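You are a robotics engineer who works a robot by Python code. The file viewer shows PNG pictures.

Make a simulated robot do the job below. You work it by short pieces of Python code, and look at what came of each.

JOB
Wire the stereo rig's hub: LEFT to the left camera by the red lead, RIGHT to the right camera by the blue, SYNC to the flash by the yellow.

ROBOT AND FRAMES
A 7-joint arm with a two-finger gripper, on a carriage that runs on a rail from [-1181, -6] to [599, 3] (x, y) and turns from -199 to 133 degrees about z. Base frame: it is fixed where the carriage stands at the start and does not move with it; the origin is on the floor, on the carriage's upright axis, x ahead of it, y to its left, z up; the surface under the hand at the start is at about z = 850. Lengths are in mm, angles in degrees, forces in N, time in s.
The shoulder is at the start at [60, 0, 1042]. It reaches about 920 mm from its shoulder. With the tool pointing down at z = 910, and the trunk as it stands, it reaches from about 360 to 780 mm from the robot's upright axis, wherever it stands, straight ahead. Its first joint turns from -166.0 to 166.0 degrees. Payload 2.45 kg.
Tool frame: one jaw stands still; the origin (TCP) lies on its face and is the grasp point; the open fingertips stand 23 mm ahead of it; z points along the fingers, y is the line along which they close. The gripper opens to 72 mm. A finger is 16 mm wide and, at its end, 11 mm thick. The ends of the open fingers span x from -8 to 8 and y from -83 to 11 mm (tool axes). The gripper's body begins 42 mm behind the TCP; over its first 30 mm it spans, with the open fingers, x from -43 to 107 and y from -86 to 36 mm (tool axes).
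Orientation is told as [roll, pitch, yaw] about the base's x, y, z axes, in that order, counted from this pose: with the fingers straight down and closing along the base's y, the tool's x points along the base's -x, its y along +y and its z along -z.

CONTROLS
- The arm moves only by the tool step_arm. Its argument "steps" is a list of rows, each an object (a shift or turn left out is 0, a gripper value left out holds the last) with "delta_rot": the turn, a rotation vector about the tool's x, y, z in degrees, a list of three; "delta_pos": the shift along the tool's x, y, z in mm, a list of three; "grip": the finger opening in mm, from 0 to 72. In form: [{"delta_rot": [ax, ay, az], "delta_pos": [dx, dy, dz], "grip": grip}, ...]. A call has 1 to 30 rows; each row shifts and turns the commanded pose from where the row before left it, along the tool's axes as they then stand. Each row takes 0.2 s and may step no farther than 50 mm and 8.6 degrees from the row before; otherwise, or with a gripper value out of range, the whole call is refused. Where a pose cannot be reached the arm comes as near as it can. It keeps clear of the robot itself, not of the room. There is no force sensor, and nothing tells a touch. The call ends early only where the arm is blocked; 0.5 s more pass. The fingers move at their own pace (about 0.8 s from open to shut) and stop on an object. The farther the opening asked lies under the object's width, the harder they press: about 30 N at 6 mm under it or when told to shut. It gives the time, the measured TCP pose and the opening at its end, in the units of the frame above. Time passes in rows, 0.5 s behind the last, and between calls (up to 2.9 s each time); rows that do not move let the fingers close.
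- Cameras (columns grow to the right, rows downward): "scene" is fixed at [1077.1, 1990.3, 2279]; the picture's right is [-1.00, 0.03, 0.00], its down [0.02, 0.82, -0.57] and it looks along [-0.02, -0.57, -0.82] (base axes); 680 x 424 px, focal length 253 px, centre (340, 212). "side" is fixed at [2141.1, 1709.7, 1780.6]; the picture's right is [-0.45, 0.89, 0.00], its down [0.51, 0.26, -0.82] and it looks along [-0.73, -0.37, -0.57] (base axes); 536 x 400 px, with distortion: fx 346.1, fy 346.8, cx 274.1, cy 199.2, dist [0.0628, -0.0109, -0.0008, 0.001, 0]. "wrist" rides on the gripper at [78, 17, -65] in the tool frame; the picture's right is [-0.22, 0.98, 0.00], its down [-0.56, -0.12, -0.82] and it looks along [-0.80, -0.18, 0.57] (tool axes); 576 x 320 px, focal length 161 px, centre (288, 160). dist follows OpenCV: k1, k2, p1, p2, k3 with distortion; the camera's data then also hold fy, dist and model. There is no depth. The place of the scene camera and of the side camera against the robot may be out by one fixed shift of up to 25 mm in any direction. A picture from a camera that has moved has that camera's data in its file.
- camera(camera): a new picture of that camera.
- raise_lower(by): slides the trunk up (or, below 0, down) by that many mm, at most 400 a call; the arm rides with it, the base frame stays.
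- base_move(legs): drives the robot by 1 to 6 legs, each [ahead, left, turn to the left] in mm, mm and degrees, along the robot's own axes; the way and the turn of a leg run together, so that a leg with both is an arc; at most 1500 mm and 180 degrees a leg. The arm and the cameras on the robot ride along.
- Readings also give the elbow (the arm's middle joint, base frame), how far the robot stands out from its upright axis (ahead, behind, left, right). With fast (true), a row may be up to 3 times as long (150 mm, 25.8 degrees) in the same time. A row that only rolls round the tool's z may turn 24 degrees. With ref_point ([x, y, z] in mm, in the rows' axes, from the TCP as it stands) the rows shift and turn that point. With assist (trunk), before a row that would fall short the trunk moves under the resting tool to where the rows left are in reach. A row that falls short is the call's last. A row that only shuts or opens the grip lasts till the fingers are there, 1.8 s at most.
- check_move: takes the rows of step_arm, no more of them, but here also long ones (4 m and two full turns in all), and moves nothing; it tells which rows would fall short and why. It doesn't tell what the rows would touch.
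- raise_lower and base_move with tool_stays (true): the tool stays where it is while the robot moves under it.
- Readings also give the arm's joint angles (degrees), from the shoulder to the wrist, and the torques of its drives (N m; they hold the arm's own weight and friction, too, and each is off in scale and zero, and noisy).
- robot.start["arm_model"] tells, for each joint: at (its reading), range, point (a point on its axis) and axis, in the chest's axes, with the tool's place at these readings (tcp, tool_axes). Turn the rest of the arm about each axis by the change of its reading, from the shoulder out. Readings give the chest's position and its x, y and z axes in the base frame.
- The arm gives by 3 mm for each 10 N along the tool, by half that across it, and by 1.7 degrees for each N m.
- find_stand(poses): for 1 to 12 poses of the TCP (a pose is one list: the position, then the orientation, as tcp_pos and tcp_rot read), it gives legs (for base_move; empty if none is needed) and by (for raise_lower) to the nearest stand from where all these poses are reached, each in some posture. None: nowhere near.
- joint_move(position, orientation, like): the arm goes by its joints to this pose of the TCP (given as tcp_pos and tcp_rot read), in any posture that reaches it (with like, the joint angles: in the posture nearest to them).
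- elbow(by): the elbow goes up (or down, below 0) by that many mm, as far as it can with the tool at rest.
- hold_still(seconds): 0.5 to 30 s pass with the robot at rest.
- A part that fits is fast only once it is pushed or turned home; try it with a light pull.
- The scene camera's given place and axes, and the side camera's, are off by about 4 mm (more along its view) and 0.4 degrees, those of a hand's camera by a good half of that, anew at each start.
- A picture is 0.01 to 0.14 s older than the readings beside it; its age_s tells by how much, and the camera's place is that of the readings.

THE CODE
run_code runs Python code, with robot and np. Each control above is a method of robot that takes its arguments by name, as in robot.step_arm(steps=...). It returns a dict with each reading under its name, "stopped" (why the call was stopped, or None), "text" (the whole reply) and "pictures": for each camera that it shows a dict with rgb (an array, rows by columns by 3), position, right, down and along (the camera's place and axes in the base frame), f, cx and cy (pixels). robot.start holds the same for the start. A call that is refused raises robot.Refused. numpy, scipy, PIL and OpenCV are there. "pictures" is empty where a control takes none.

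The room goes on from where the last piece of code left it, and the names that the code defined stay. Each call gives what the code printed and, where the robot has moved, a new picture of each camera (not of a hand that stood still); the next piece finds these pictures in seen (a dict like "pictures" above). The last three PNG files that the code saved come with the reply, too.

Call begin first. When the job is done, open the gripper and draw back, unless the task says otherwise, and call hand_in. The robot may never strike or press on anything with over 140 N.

Request:
begin()

```text
The code runs in /workdir/runs/start0.
time_s: 0.0
tcp_pos: [45.2, -411.6, 1165.2]
tcp_rot: [0.0, 0.0, 0.0]
opening: 72.0
joint angles: [55.5, 10.8, -42.4, 104.4, -14.9, 80.0, -123.3]
joint torques: [0.22, -14.05, -1.3, -12.63, 0.11, 0.08, -0.04]
elbow: [99.0, -104.1, 1436.9]
trunk travel left (down, up): [-525.0, 65.0]
robot x, y, heading: [-3.4, -1.4, -0.0]
stands out: [810.0, 1391.0, 218.0, 497.0]
chest position: [0.2, 0.6, 1041.7]
chest axes: [[1.0, 0.0, 0.0], [0.0, 1.0, 0.0], [0.0, 0.0, 1.0]]
at 0 s; pictures: scene, wrist, side
```

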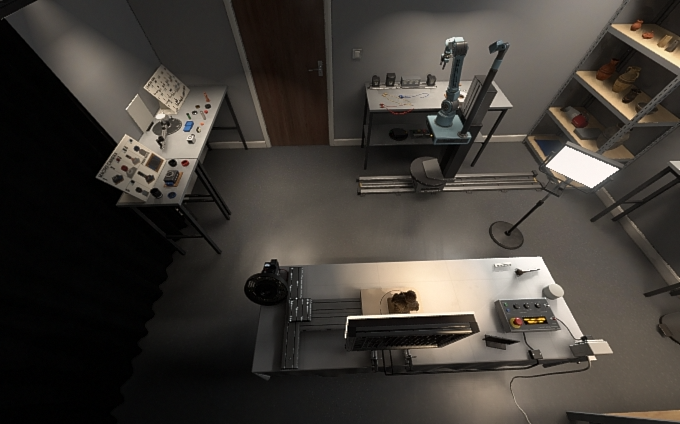

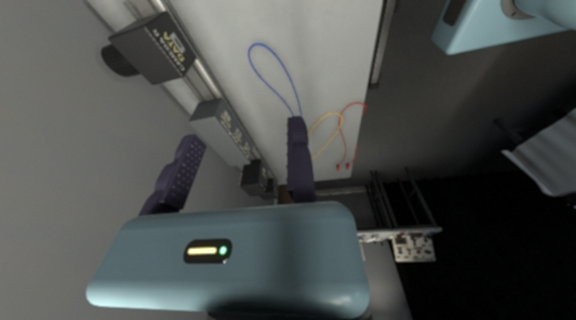

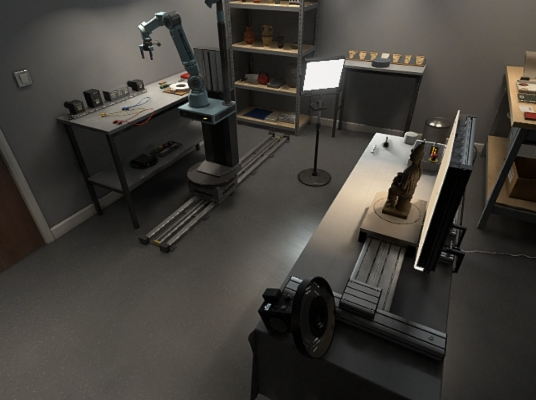

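```python
import numpy as np, cv2
from PIL import Image
s=robot.start
for k,v in s.items():
    if k not in('pictures','text'): print(k,v)
for k,p in s['pictures'].items():
    print(k,{a:b for a,b in p.items() if a!='rgb'})
def crop(p,box,sc,name):
    im=Image.fromarray(p['rgb']).crop(box); im=im.resize((int(im.width*sc),int(im.height*sc)),Image.BICUBIC); im.save(name)
crop(s['pictures']['scene'],(350,30,530,200),6,'a.png')
crop(s['pictures']['side'],(40,0,250,200),5,'b.png')
crop(s['pictures']['wrist'],(0,0,576,320),2.5,'c.png')
```

```text
stopped None
time_s 0.0
tcp_pos [45.2, -411.6, 1165.2]
tcp_rot [0.0, 0.0, 0.0]
opening 72.0
joint angles [55.5, 10.8, -42.4, 104.4, -14.9, 80.0, -123.3]
joint torques [0.22, -14.05, -1.3, -12.63, 0.11, 0.08, -0.04]
elbow [99.0, -104.1, 1436.9]
trunk travel left (down, up) [-525.0, 65.0]
robot x, y, heading [-3.4, -1.4, -0.0]
stands out [810.0, 1391.0, 218.0, 497.0]
chest position [0.2, 0.6, 1041.7]
chest axes [[1.0, 0.0, 0.0], [0.0, 1.0, 0.0], [0.0, 0.0, 1.0]]
arm_model {'at': [55.55, 10.85, -42.44, 104.45, -14.88, 80.05, -123.28], 'range': [[-164.0, 164.0], [-84.0, 118.0], [-147.0, 147.0], [2.0, 147.0], [-164.0, 164.0], [-164.0, 164.0], [-172.0, 172.0]], 'point': [[60.0, 0.0, -168.4], [60.0, 0.0, 0.0], [73.0, -18.9, 119.6], [97.6, -100.5, 393.3], [82.7, -209.9, 389.0], [45.6, -410.4, 305.4], [45.6, -410.5, 235.4]], 'axis': [[0.0, 0.0, -1.0], [0.8246, 0.5657, 0.0], [0.1065, -0.1552, 0.9821], [0.9835, -0.1291, -0.127], [-0.1684, -0.9097, -0.3795], [0.724, -0.4753, -0.4999], [0.0002, -0.0003, -1.0]], 'slides': [False, False, False, False, False, False, False], 'tcp': [45.6, -410.5, 123.8], 'tool_axes': [[-1.0, 0.0, -0.0002], [0.0, 1.0, -0.0003], [0.0002, -0.0003, -1.0]]}
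scene {'position': array([1077.1, 1990.3, 2279. ]), 'right': array([-0.9996,  0.0286,  0.    ]), 'down': array([ 0.0234,  0.819 , -0.5733]), 'along': array([-0.0164, -0.5731, -0.8193]), 'f': 253.3, 'cx': 340.0, 'cy': 212.0, 'age_s': 0.079}
wrist {'position': array([ -32.4, -393.7, 1229. ]), 'right': array([ 0.2174,  0.9761, -0.0015]), 'down': array([ 0.5598, -0.1235,  0.8193]), 'along': array([ 0.7996, -0.179 , -0.5733]), 'f': 160.7, 'cx': 288.0, 'cy': 160.0, 'age_s': 0.019}
side {'position': array([2141.1, 1709.7, 1780.6]), 'right': array([-0.4517,  0.8922,  0.    ]), 'down': array([ 0.5063,  0.2564, -0.8234]), 'along': array([-0.7346, -0.3719, -0.5675]), 'f': 346.1, 'cx': 274.1, 'cy': 199.2, 'fy': 346.8, 'dist': array([ 0.0628, -0.0109, -0.0008,  0.001 ,  0.    ]), 'model': 'radial', 'age_s': 0.081}
at 0 s; pictures: a.png, b.png, c.png
```

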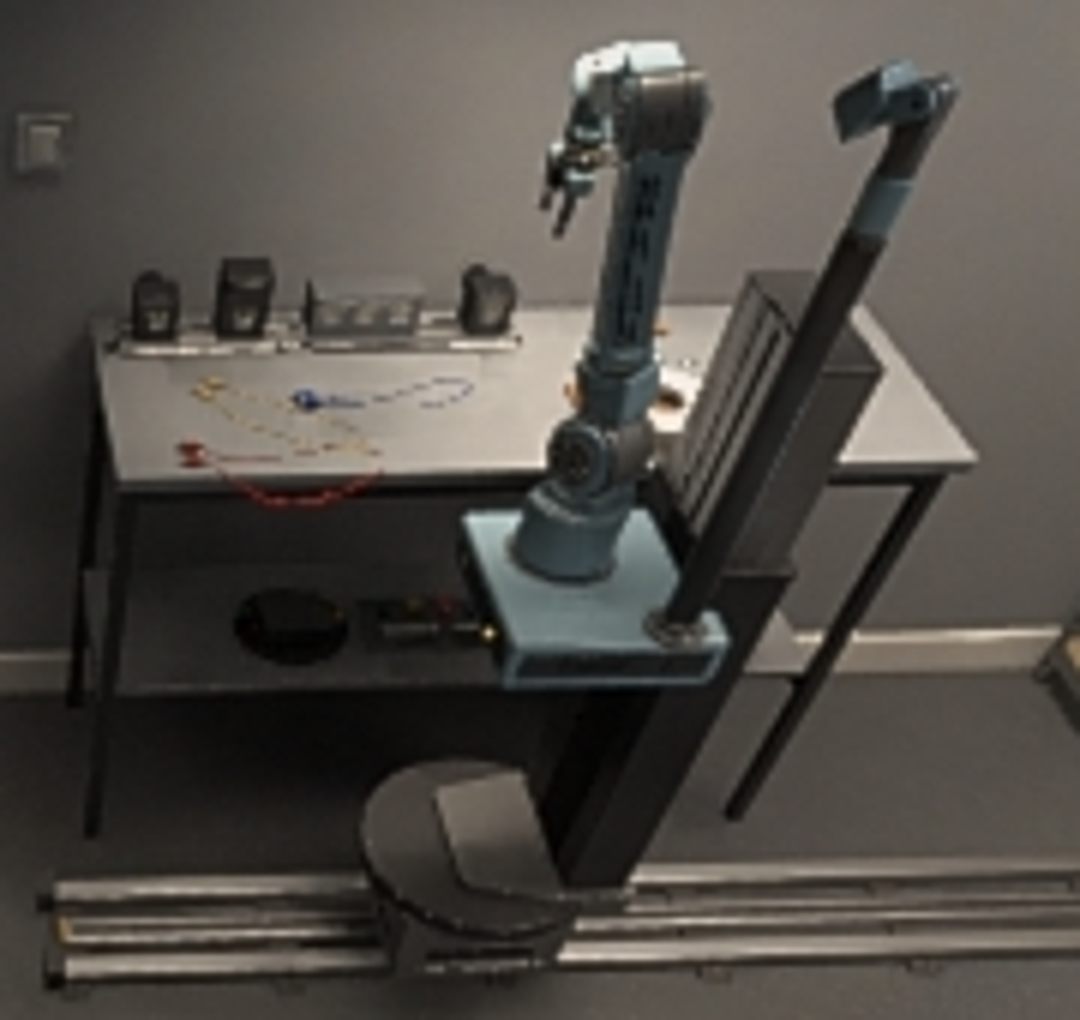

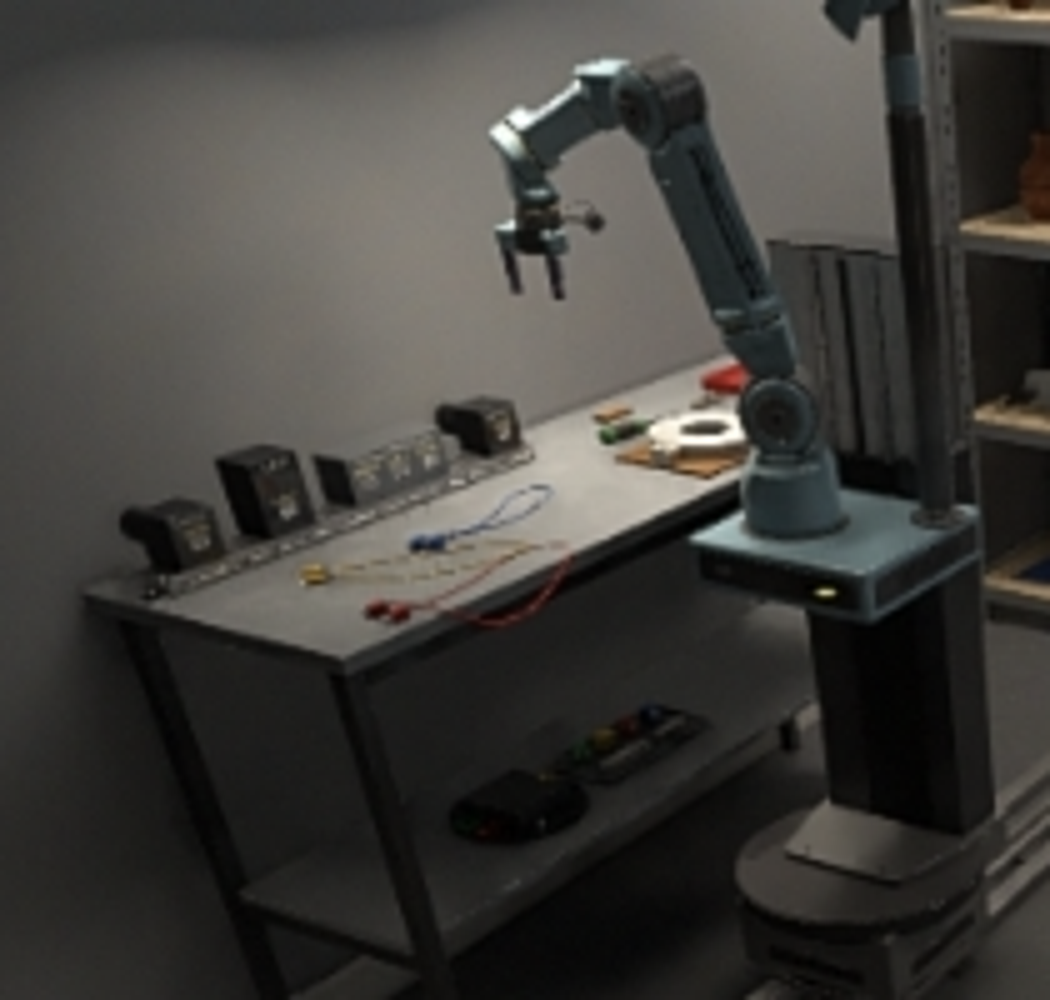

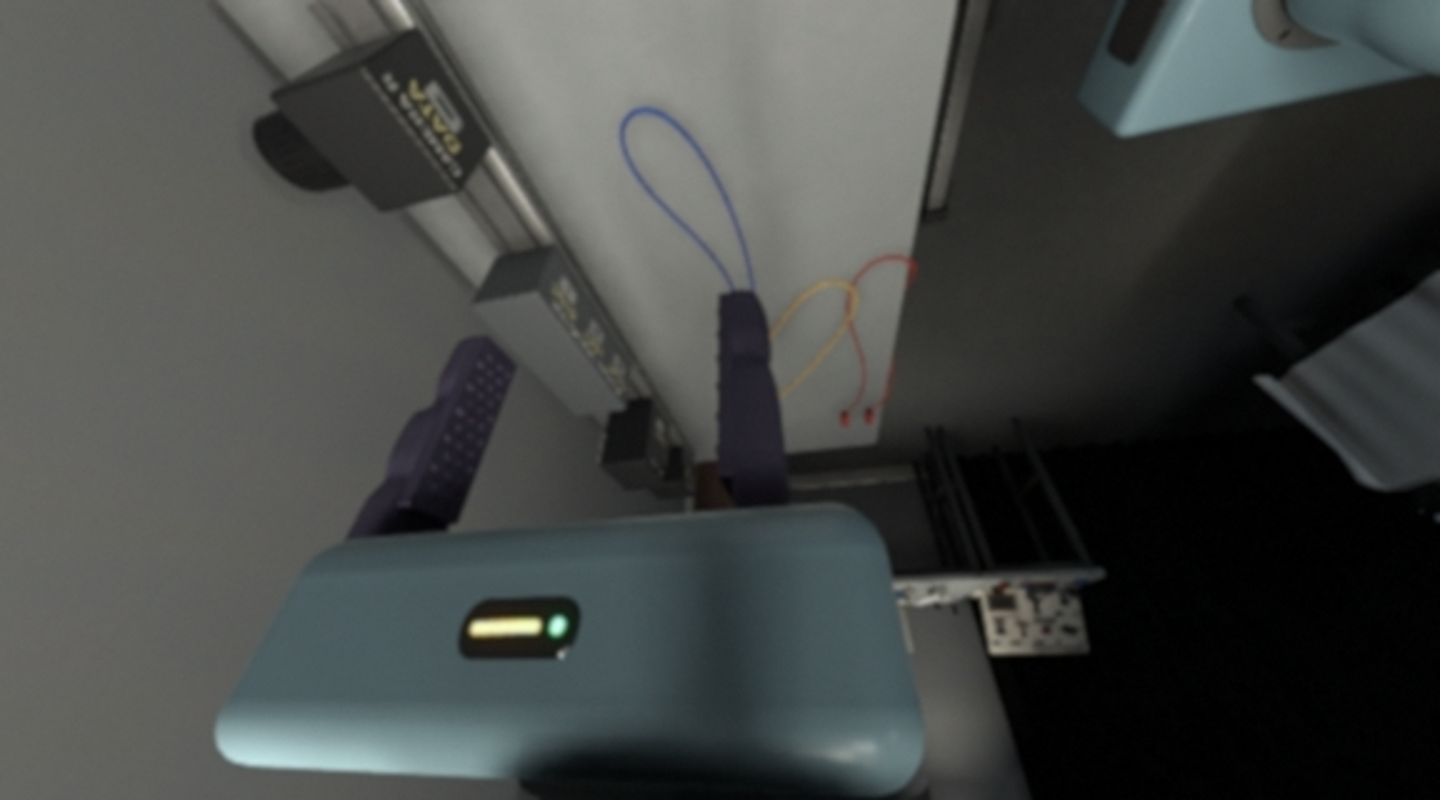

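```python
from scipy.spatial.transform import Rotation as Rot
R0=np.diag([-1.,1,-1])
def Rof(rpy): return Rot.from_euler('xyz',rpy,degrees=True).as_matrix()@R0
def rpyof(R): return Rot.from_matrix(R@R0.T).as_euler('xyz',degrees=True)
def ray(p,u,v):
    x=(u-p['cx'])/p['f']; y=(v-p['cy'])/p.get('fy',p['f'])
    if 'dist' in p:
        K=np.array([[p['f'],0,p['cx']],[0,p['fy'],p['cy']],[0,0,1]])
        x,y=cv2.undistortPoints(np.array([[[u,v]]],float),K,np.array(p['dist']))[0,0]
    d=x*np.array(p['right'])+y*np.array(p['down'])+np.array(p['along'])
    return np.array(p['position'],float),d/np.linalg.norm(d)
def onplane(p,u,v,val=850,ax=2):
    o,d=ray(p,u,v); return o+d*(val-o[ax])/d[ax]
def proj(p,X):
    X=np.array(X,float)-p['position']; z=X@p['along']
    x=X@p['right']/z; y=X@p['down']/z
    if 'dist' in p:
        r2=x*x+y*y; k=1+p['dist'][0]*r2+p['dist'][1]*r2*r2; x=x*k;y=y*k
    return np.array([p['cx']+p['f']*x,p['cy']+p.get('fy',p['f'])*y]).T
def tri(obs):
    A=np.zeros((3,3));b=np.zeros(3)
    for p,u,v in obs:
        o,d=ray(p,u,v);M=np.eye(3)-np.outer(d,d);A+=M;b+=M@o
    X=np.linalg.solve(A,b)
    return X,[np.round(proj(p,X)-[u,v],1) for p,u,v in obs]
np.set_printoptions(precision=1,suppress=True)
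P=s['pictures']
sc=lambda u,v:onplane(P['scene'],350+u/6,30+v/6)
for n,(u,v) in dict(corner_nl=(118,483),corner_fl=(92,320),corner_nr=(975,465),red=(192,453),yel=(208,388),blue=(308,400),railL=(115,350),railR=(520,345)).items(): print(n,sc(u,v))
w=lambda u,v:onplane(P['wrist'],u/2.5,v/2.5)
for n,(u,v) in dict(corner=(878,440),edge=(955,0),red1=(845,418),red2=(869,415),blueloop=(640,108),camR=(490,150)).items(): print(n,w(u,v))
```

```text
corner_nl [ 730.9 -186.1  850. ]
corner_fl [ 730.  -678.5  850. ]
corner_nr [-656.  -195.7  850. ]
red [ 602.7 -265.2  850. ]
yel [ 551.9 -454.7  850. ]
blue [ 388.3 -413.5  850. ]
railL [ 698.5 -578.6  850. ]
railR [ -11.2 -574.5  850. ]
corner [ 691.9 -245.4  850. ]
edge [  68.3 -253.3  850. ]
red1 [ 597.3 -309.6  850. ]
red2 [ 596.3 -269.2  850. ]
blueloop [  80.9 -485.7  850. ]
camR [  82.  -625.2  850. ]
at 0 s; pictures: none, as the robot has not moved
```

```python
last=dict(s)
def upd(r):
    global last
    last=r
    if r.get('stopped'): print('STOPPED',r['stopped'])
    return r
def pose(): return np.array(last['tcp_pos'],float),Rof(last['tcp_rot'])
def rows_between(p0,Ra,p1,Rb,step=35,astep=7.5,grip=None):
    rv=Rot.from_matrix(Ra.T@Rb).as_rotvec()
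    n=int(max(1,np.ceil(np.linalg.norm(p1-p0)/step),np.ceil(np.degrees(np.linalg.norm(rv))/astep)))
    rows=[];R=Ra.copy()
    for i in range(n):
        row={'delta_pos':(R.T@(p1-p0)/n).tolist(),'delta_rot':np.degrees(rv/n).tolist()}
        if grip is not None: row['grip']=grip
        rows.append(row); R=R@Rot.from_rotvec(rv/n).as_matrix()
    return rows
def st():
    print('t',last['time_s'],'pos',last['tcp_pos'],'rot',last['tcp_rot'],'open',last['opening'],'q',last['joint angles'],'tau',last['joint torques'])
def goto(pos=None,rpy=None,step=35,astep=7.5,grip=None,show=True,**kw):
    p0,Ra=pose()
    p1=p0 if pos is None else np.array(pos,float)
    Rb=Ra if rpy is None else (Rof(rpy) if np.ndim(rpy)==1 else rpy)
    rows=rows_between(p0,Ra,p1,Rb,step,astep,grip)
    for i in range(0,len(rows),30):
        r=upd(robot.step_arm(steps=rows[i:i+30],**kw))
        if r.get('stopped'): print(r['text']);break
    if show: st()
    return r
def snap(cam='wrist'): return robot.camera(camera=cam)['pictures'][cam]
r=goto([45,-420,1165],[0,0,-90])
print(r['text'])
r=upd(robot.base_move(legs=[[300,0,0]]));print(r['text'])
```

```text
t 3.0 pos [45.9, -419.0, 1166.0] rot [0.0, 0.1, -90.0] open 72.0 q [44.4, 15.8, -58.6, 102.8, -9.3, 82.3, -40.7] tau [-0.13, -14.12, -2.68, -12.07, -0.13, 0.06, -0.01]
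time_s: 3.0
tcp_pos: [45.9, -419.0, 1166.0]
tcp_rot: [0.0, 0.1, -90.0]
opening: 72.0
joint angles: [44.4, 15.8, -58.6, 102.8, -9.3, 82.3, -40.7]
joint torques: [-0.13, -14.12, -2.68, -12.07, -0.13, 0.06, -0.01]
elbow: [133.6, -111.6, 1430.1]
joints allow a turn about the tool's z of: [310.0, -140.0]
trunk travel left (down, up): [-525.0, 65.0]
robot x, y, heading: [-3.4, -1.4, -0.0]
stands out: [810.0, 1391.0, 219.0, 483.0]
chest position: [0.3, 0.5, 1041.7]
chest axes: [[1.0, 0.0, -0.0001], [0.0, 1.0, 0.0001], [0.0001, -0.0001, 1.0]]
time_s: 5.3
tcp_pos: [338.8, -417.9, 1166.9]
tcp_rot: [0.0, 0.1, -90.2]
opening: 72.0
joint angles: [44.4, 15.8, -58.6, 102.8, -9.3, 82.3, -40.8]
joint torques: [-0.13, -13.66, -2.54, -12.22, 0.0, 0.15, 0.05]
elbow: [424.5, -110.8, 1428.3]
trunk travel left (down, up): [-525.0, 65.0]
robot x, y, heading: [300.2, 2.6, -0.4]
stands out: [515.0, 1688.0, 219.0, 483.0]
chest position: [295.9, 1.4, 1042.3]
chest axes: [[1.0, -0.0048, -0.0002], [0.0048, 1.0, 0.0], [0.0002, 0.0, 1.0]]
at 5 s; pictures: scene, wrist, side
```

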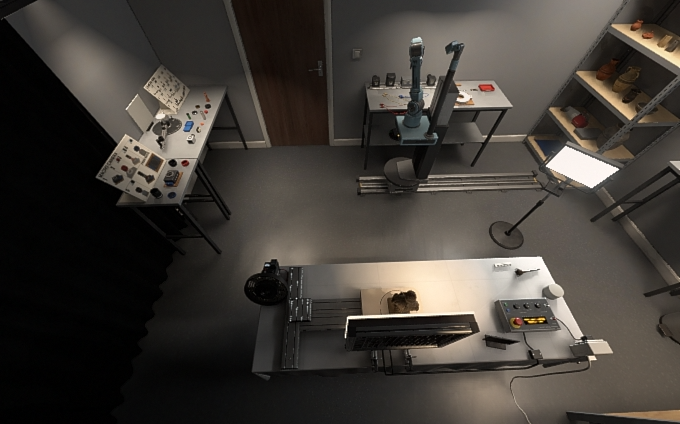

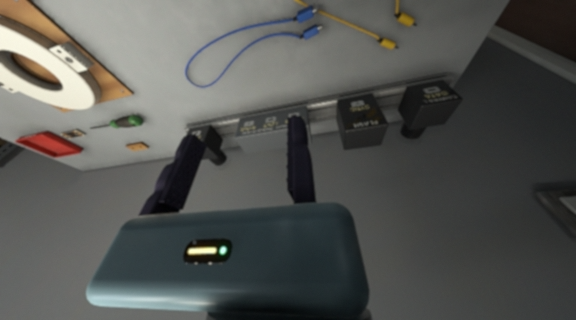

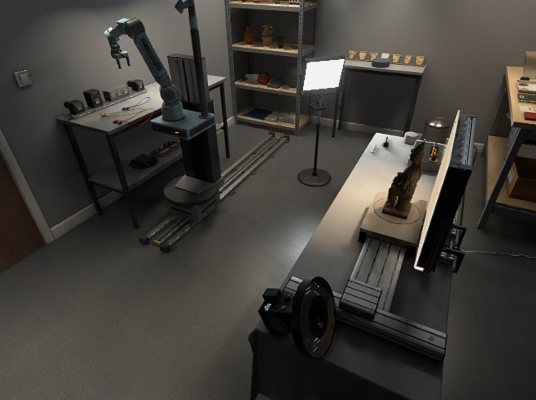

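```python
from PIL import ImageDraw
def view(p,name,box=None,sc=None,flip=True,gamma=0.75,marks=None,tick=None):
    H,W=p['rgb'].shape[:2]
    if box is None: box=(0,0,W,H)
    box=[int(round(b)) for b in box]
    if sc is None: sc=min(1400/(box[2]-box[0]),1000/(box[3]-box[1]))
    a=(255*(p['rgb']/255.)**gamma).astype(np.uint8)
    im=Image.fromarray(a).crop(box); w,h=int(im.width*sc),int(im.height*sc); im=im.resize((w,h),Image.LANCZOS)
    if flip: im=im.rotate(180)
    d=ImageDraw.Draw(im)
    def T(u,v):
        x=(u-box[0])*sc;y=(v-box[1])*sc
        return (w-x,h-y) if flip else (x,y)
    if tick is None: tick=50 if sc<4 else (20 if sc<8 else 10)
    for u in range(-200,W+200,tick):
        if box[0]<=u<=box[2]:
            x,_=T(u,0); d.line([(x,0),(x,8)],fill='cyan'); d.text((x+2,8),str(u),fill='cyan')
    for v in range(-200,H+200,tick):
        if box[1]<=v<=box[3]:
            _,y=T(0,v); d.line([(0,y),(8,y)],fill='cyan'); d.text((10,y-5),str(v),fill='cyan')
    if marks is not None:
        for m in marks:
            x,y=T(*m); d.ellipse([x-2,y-2,x+2,y+2],fill='magenta')
    im.save(name)
    print(name,'box',box,'sc',round(sc,3),'size',(w,h))
    def inv(x,y):
        if flip: x=w-x;y=h-y
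        return box[0]+x/sc,box[1]+y/sc
    return inv
W0=seen['wrist']
i0=view(W0,'a.png')
goto([310,-450,1000],[0,0,-90])
W1=snap();i1=view(W1,'b.png')
```

```text
a.png box [0, 0, 576, 320] sc 2.431 size (1400, 777)
t 6.8 pos [310.9, -448.3, 999.1] rot [0.0, 0.2, -90.2] open 72.0 q [60.4, 32.3, -47.5, 112.9, 16.5, 56.8, -50.5] tau [-0.38, -20.74, -4.49, -9.15, -0.01, 0.07, 0.0]
b.png box [0, 0, 576, 320] sc 2.431 size (1400, 777)
at 7 s; pictures: scene, wrist, side, a.png, b.png
```

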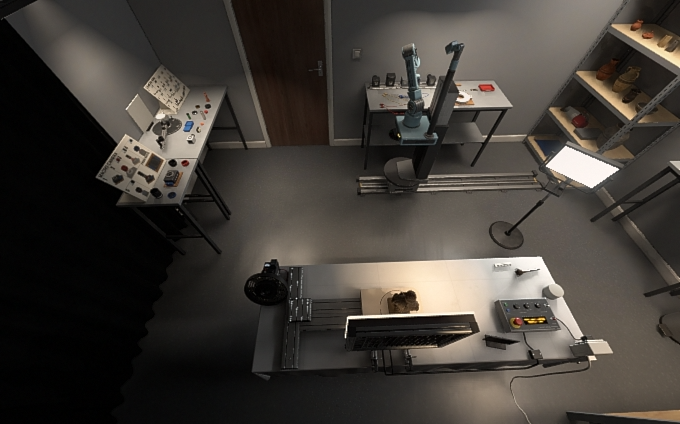

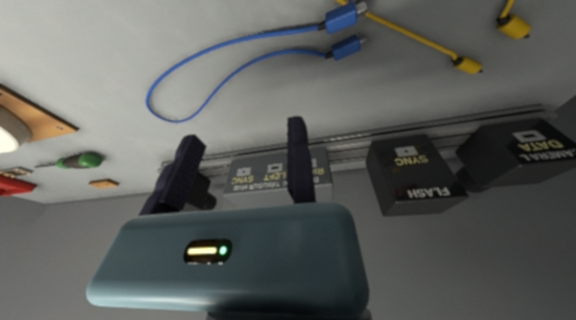

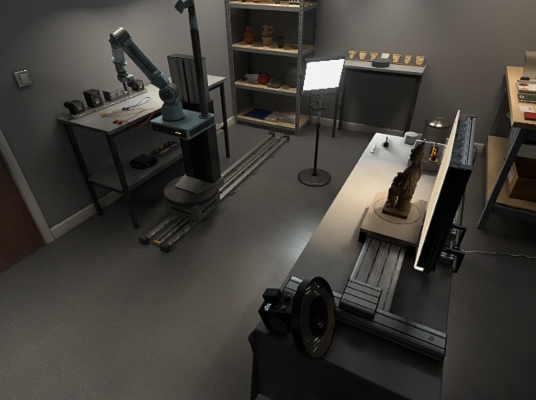

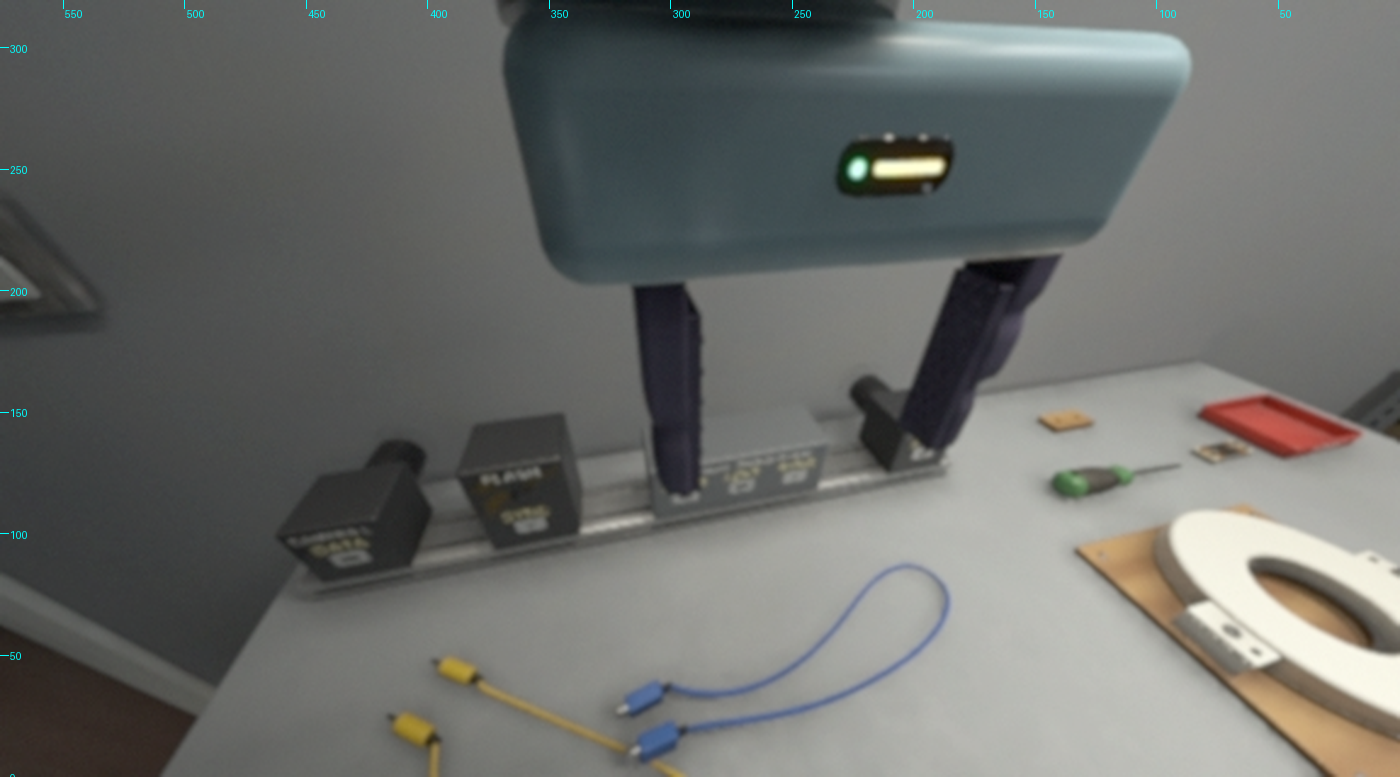

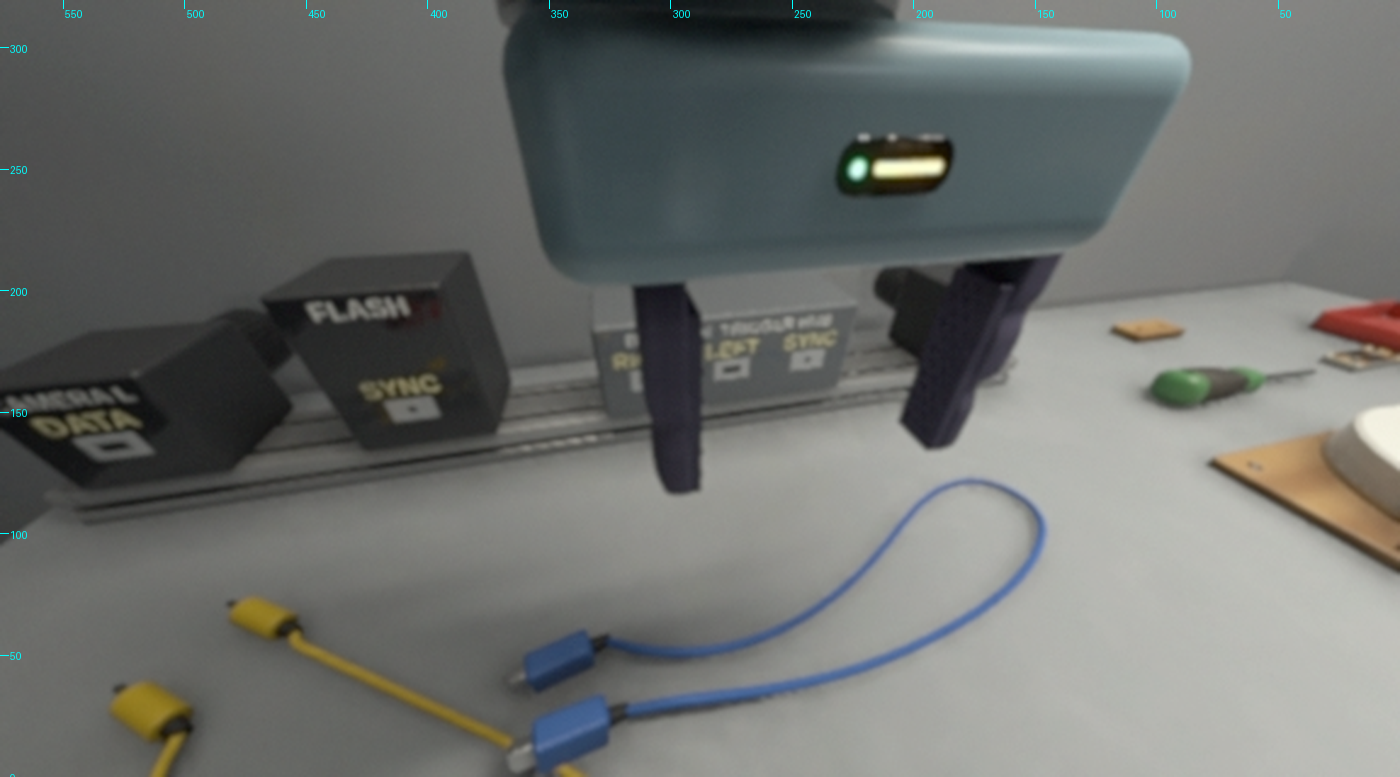

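```python
def T2(a,b): return tri([(W0,*i0(*a)),(W1,*i1(*b))])
for n,a,b in [('camL',(350,558),(115,446)),('flash',(531,526),(412,409)),('LEFT',(742,486),(731,369)),('SYNC',(794,476),(807,359)),('blue1',(644,696),(560,661)),('blue2',(658,740),(571,732)),('y1',(457,670),(262,617)),('y2',(413,729),(150,710)),('flashtop',(563,415),(468,252))]:
    print(n,T2(a,b))
goto([300,-500,920],[0,0,-90])
W2=snap();i2=view(W2,'a.png')
i2z=view(W2,'b.png',(160,110,360,230))
```

```text
camL (array([ 612. , -598.7,  912.5]), [array([ 0., -0.]), array([-0.1,  0. ])])
flash (array([ 461.1, -596.4,  914. ]), [array([ 0., -0.]), array([-0.1,  0.1])])
LEFT (array([ 252.5, -601.3,  910.9]), [array([ 0.3, -0. ]), array([-0.4,  0. ])])
SYNC (array([ 192.7, -602. ,  911. ]), [array([0.1, 0. ]), array([-0.1, -0. ])])
blue1 (array([ 374.7, -458.4,  858.6]), [array([ 0.2, -0.7]), array([-0.5,  1.2])])
blue2 (array([ 366.9, -427.7,  869.6]), [array([ 0. , -0.5]), array([-0.2,  0.9])])
y1 (array([ 521.5, -510.7,  858.5]), [array([ 0.1, -0.2]), array([-0.2,  0.3])])
y2 (array([ 543.2, -477.5,  857.9]), [array([ 0. , -0.1]), array([-0.1,  0.2])])
flashtop (array([ 421.1, -662.7,  988.7]), [array([-0.1,  0. ]), array([ 0.1, -0. ])])
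t 7.9 pos [300.9, -503.2, 919.3] rot [0.0, -0.1, -89.8] open 72.0 q [68.4, 45.2, -40.7, 104.9, 26.4, 53.2, -55.1] tau [-0.54, -24.66, -5.13, -8.17, 0.17, 0.04, 0.01]
a.png box [0, 0, 576, 320] sc 2.431 size (1400, 777)
b.png box [160, 110, 360, 230] sc 7.0 size (1400, 840)
at 8 s; pictures: scene, wrist, side, a.png, b.png
```

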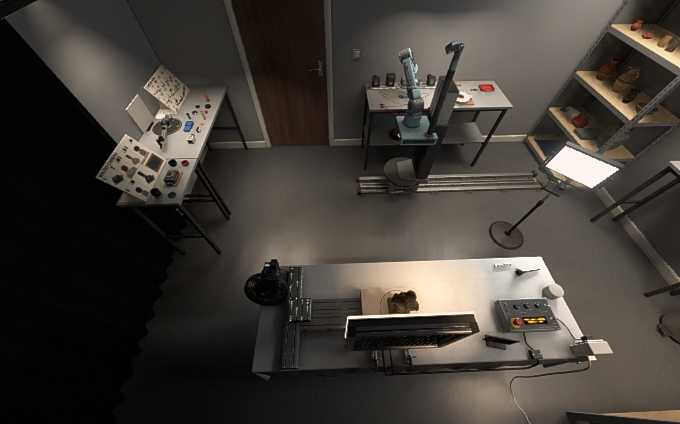

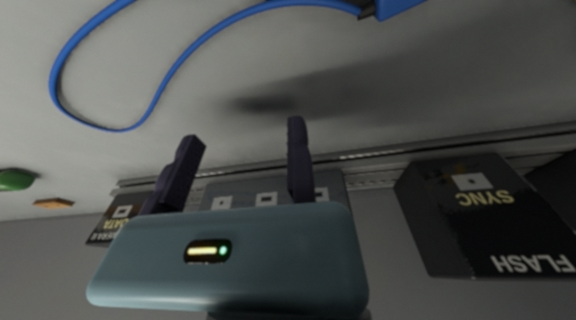

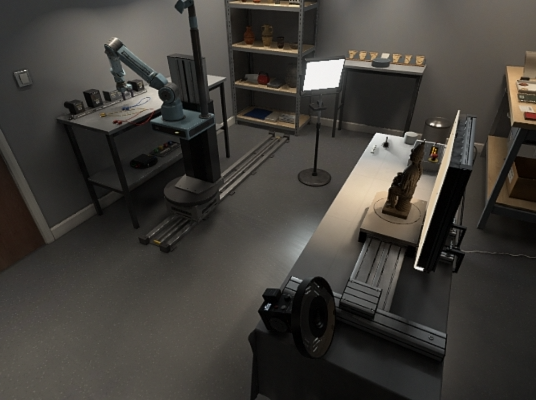

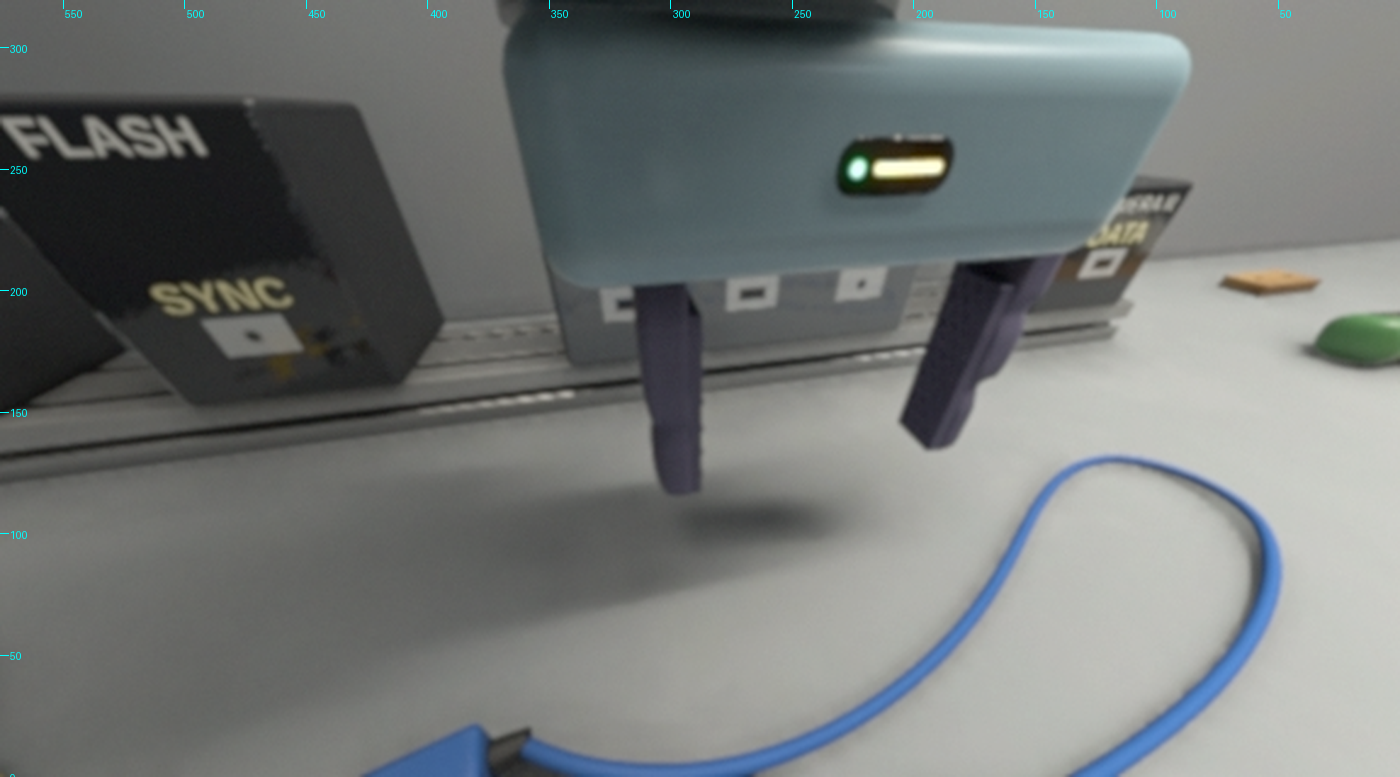

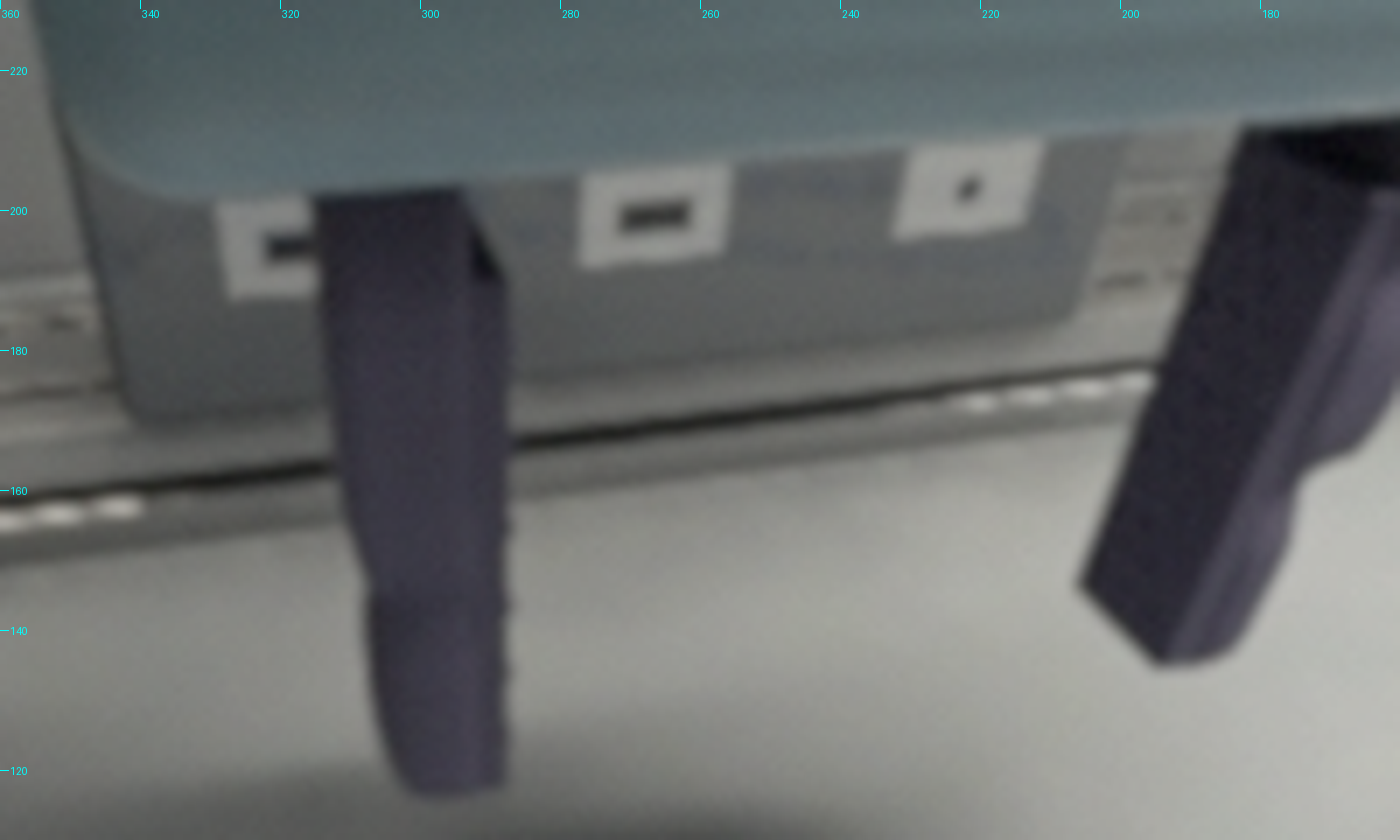

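```python
def Rt(yaw,tilt=0,roll=0):
    # yaw about base z; tilt>0: fingers lean toward tool -x (forward), camera side goes down
    return Rof([0,0,yaw])@Rot.from_euler('y',-tilt,degrees=True).as_matrix()@Rot.from_euler('x',roll,degrees=True).as_matrix()
print(np.round(Rt(-90,20),2).tolist())
goto([330,-480,1020],[0,0,-90])
goto([450,-400,1060],Rt(-90,-25))
W3=snap();i3=view(W3,'a.png')
```

```text
[[-0.0, 1.0, 0.0], [0.94, 0.0, -0.34], [-0.34, 0.0, -0.94]]
t 9.1 pos [328.4, -479.6, 1020.4] rot [0.0, -0.2, -90.4] open 72.0 q [59.2, 33.8, -47.8, 105.8, 13.6, 63.2, -47.9] tau [0.53, -20.79, -4.35, -10.47, -0.03, 0.21, -0.11]
t 10.6 pos [450.6, -399.7, 1063.5] rot [-0.2, 25.0, -89.8] open 72.0 q [45.9, 31.6, -46.0, 102.5, -9.0, 98.2, -40.9] tau [0.06, -20.16, -3.91, -10.53, -0.13, 0.39, 0.01]
a.png box [0, 0, 576, 320] sc 2.431 size (1400, 777)
at 11 s; pictures: scene, wrist, side, a.png
```

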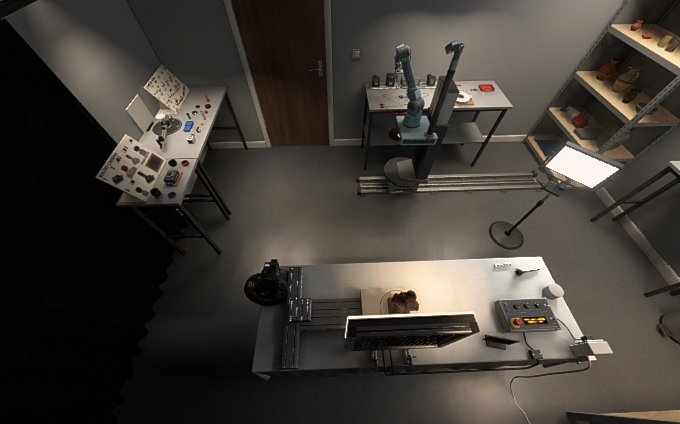

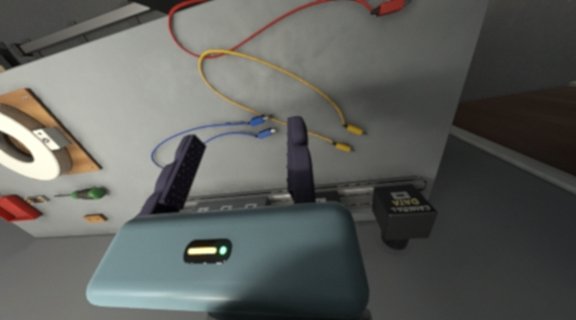

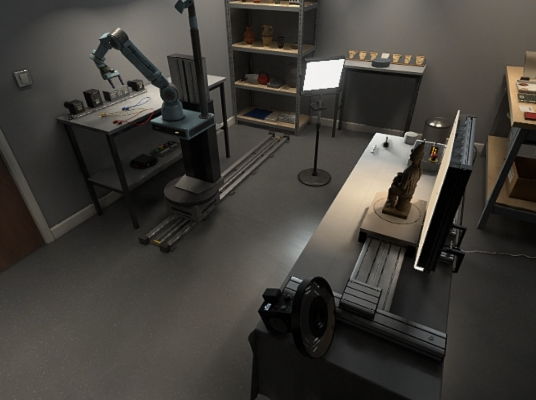

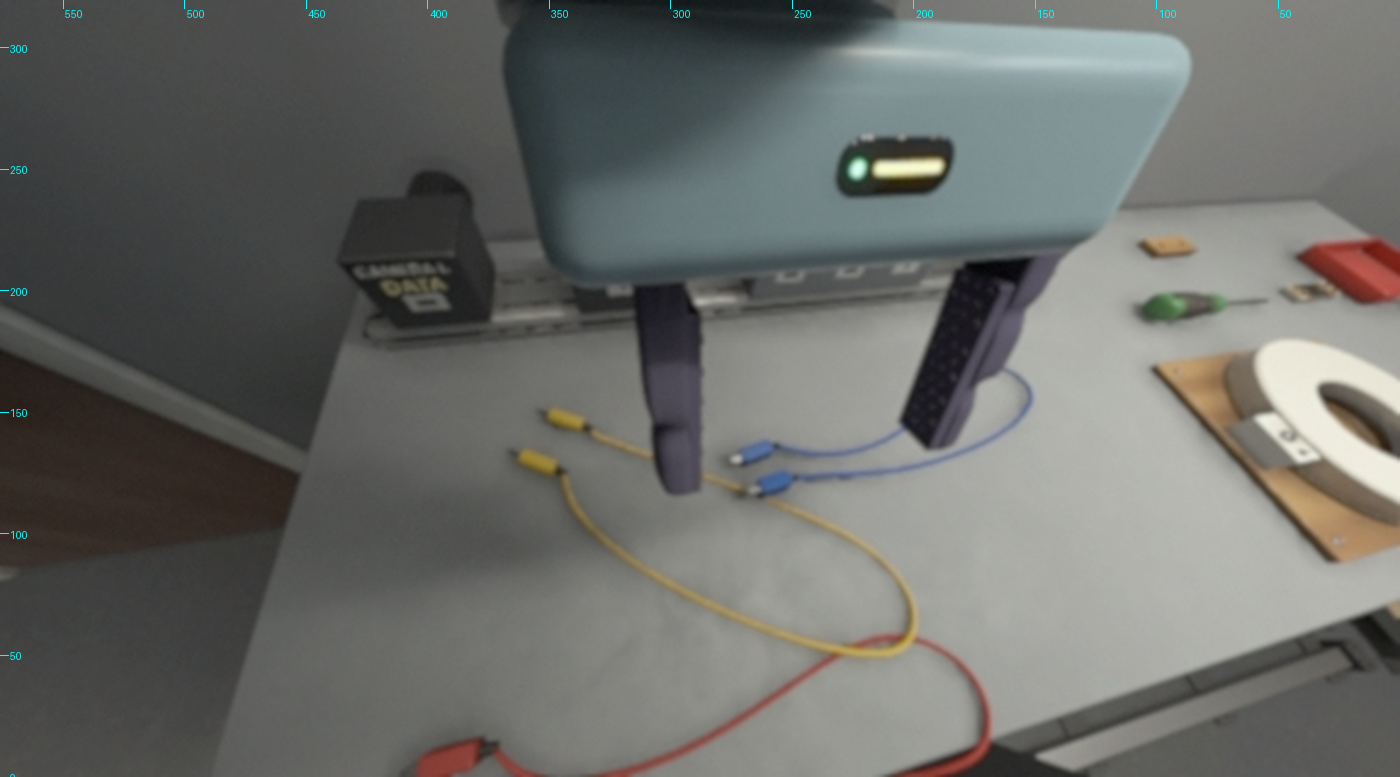

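```python
def ortho(p,name,xr,yr,z=853,sc=2.0,gamma=0.75,tick=50,marks=None):
    # picture: left = +x, up = -y (as seen from the robot)
    xs=np.arange(xr[1],xr[0],-1/sc); ys=np.arange(yr[0],yr[1],1/sc)
    X,Y=np.meshgrid(xs,ys); Pn=np.stack([X.ravel(),Y.ravel(),np.full(X.size,z)],1)
    uv=proj(p,Pn).astype(np.float32)-0.5
    uv[((Pn-p['position'])@p['along'])<1]=-100
    a=(255*(p['rgb']/255.)**gamma).astype(np.uint8)
    im=Image.fromarray(cv2.remap(a,uv[:,0].reshape(X.shape),uv[:,1].reshape(X.shape),cv2.INTER_CUBIC))
    d=ImageDraw.Draw(im)
    for x in range(-1000,1000,tick):
        if xr[0]<=x<=xr[1]:
            d.text(((xr[1]-x)*sc+2,2),str(x),fill='cyan')
            for y in range(-1000,0,tick):
                if yr[0]<=y<=yr[1]:
                    a_,b_=(xr[1]-x)*sc,(y-yr[0])*sc; d.line([(a_-3,b_),(a_+3,b_)],fill='cyan'); d.line([(a_,b_-3),(a_,b_+3)],fill='cyan')
    for y in range(-1000,0,tick):
        if yr[0]<=y<=yr[1]: d.text((2,(y-yr[0])*sc+2),str(y),fill='cyan')
    if marks is not None:
        for m in marks:
            x,y=(xr[1]-m[0])*sc,(m[1]-yr[0])*sc; d.ellipse([x-2,y-2,x+2,y+2],fill='magenta')
    im.save(name)
    return lambda x,y:np.array([xr[1]-x/sc,yr[0]+y/sc,z])
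goto([450,-340,1120],Rt(-90,-40))
W4=snap();i4=view(W4,'a.png');o=ortho(W4,'b.png',(0,720),(-680,-180))
```

```text
t 11.8 pos [449.9, -337.7, 1118.6] rot [0.3, 39.7, -89.5] open 72.0 q [46.9, 25.0, -42.0, 104.1, -26.4, 121.0, -47.7] tau [0.58, -18.47, -2.55, -9.89, -0.04, 0.55, 0.03]
a.png box [0, 0, 576, 320] sc 2.431 size (1400, 777)
at 12 s; pictures: scene, wrist, side, a.png, b.png
```

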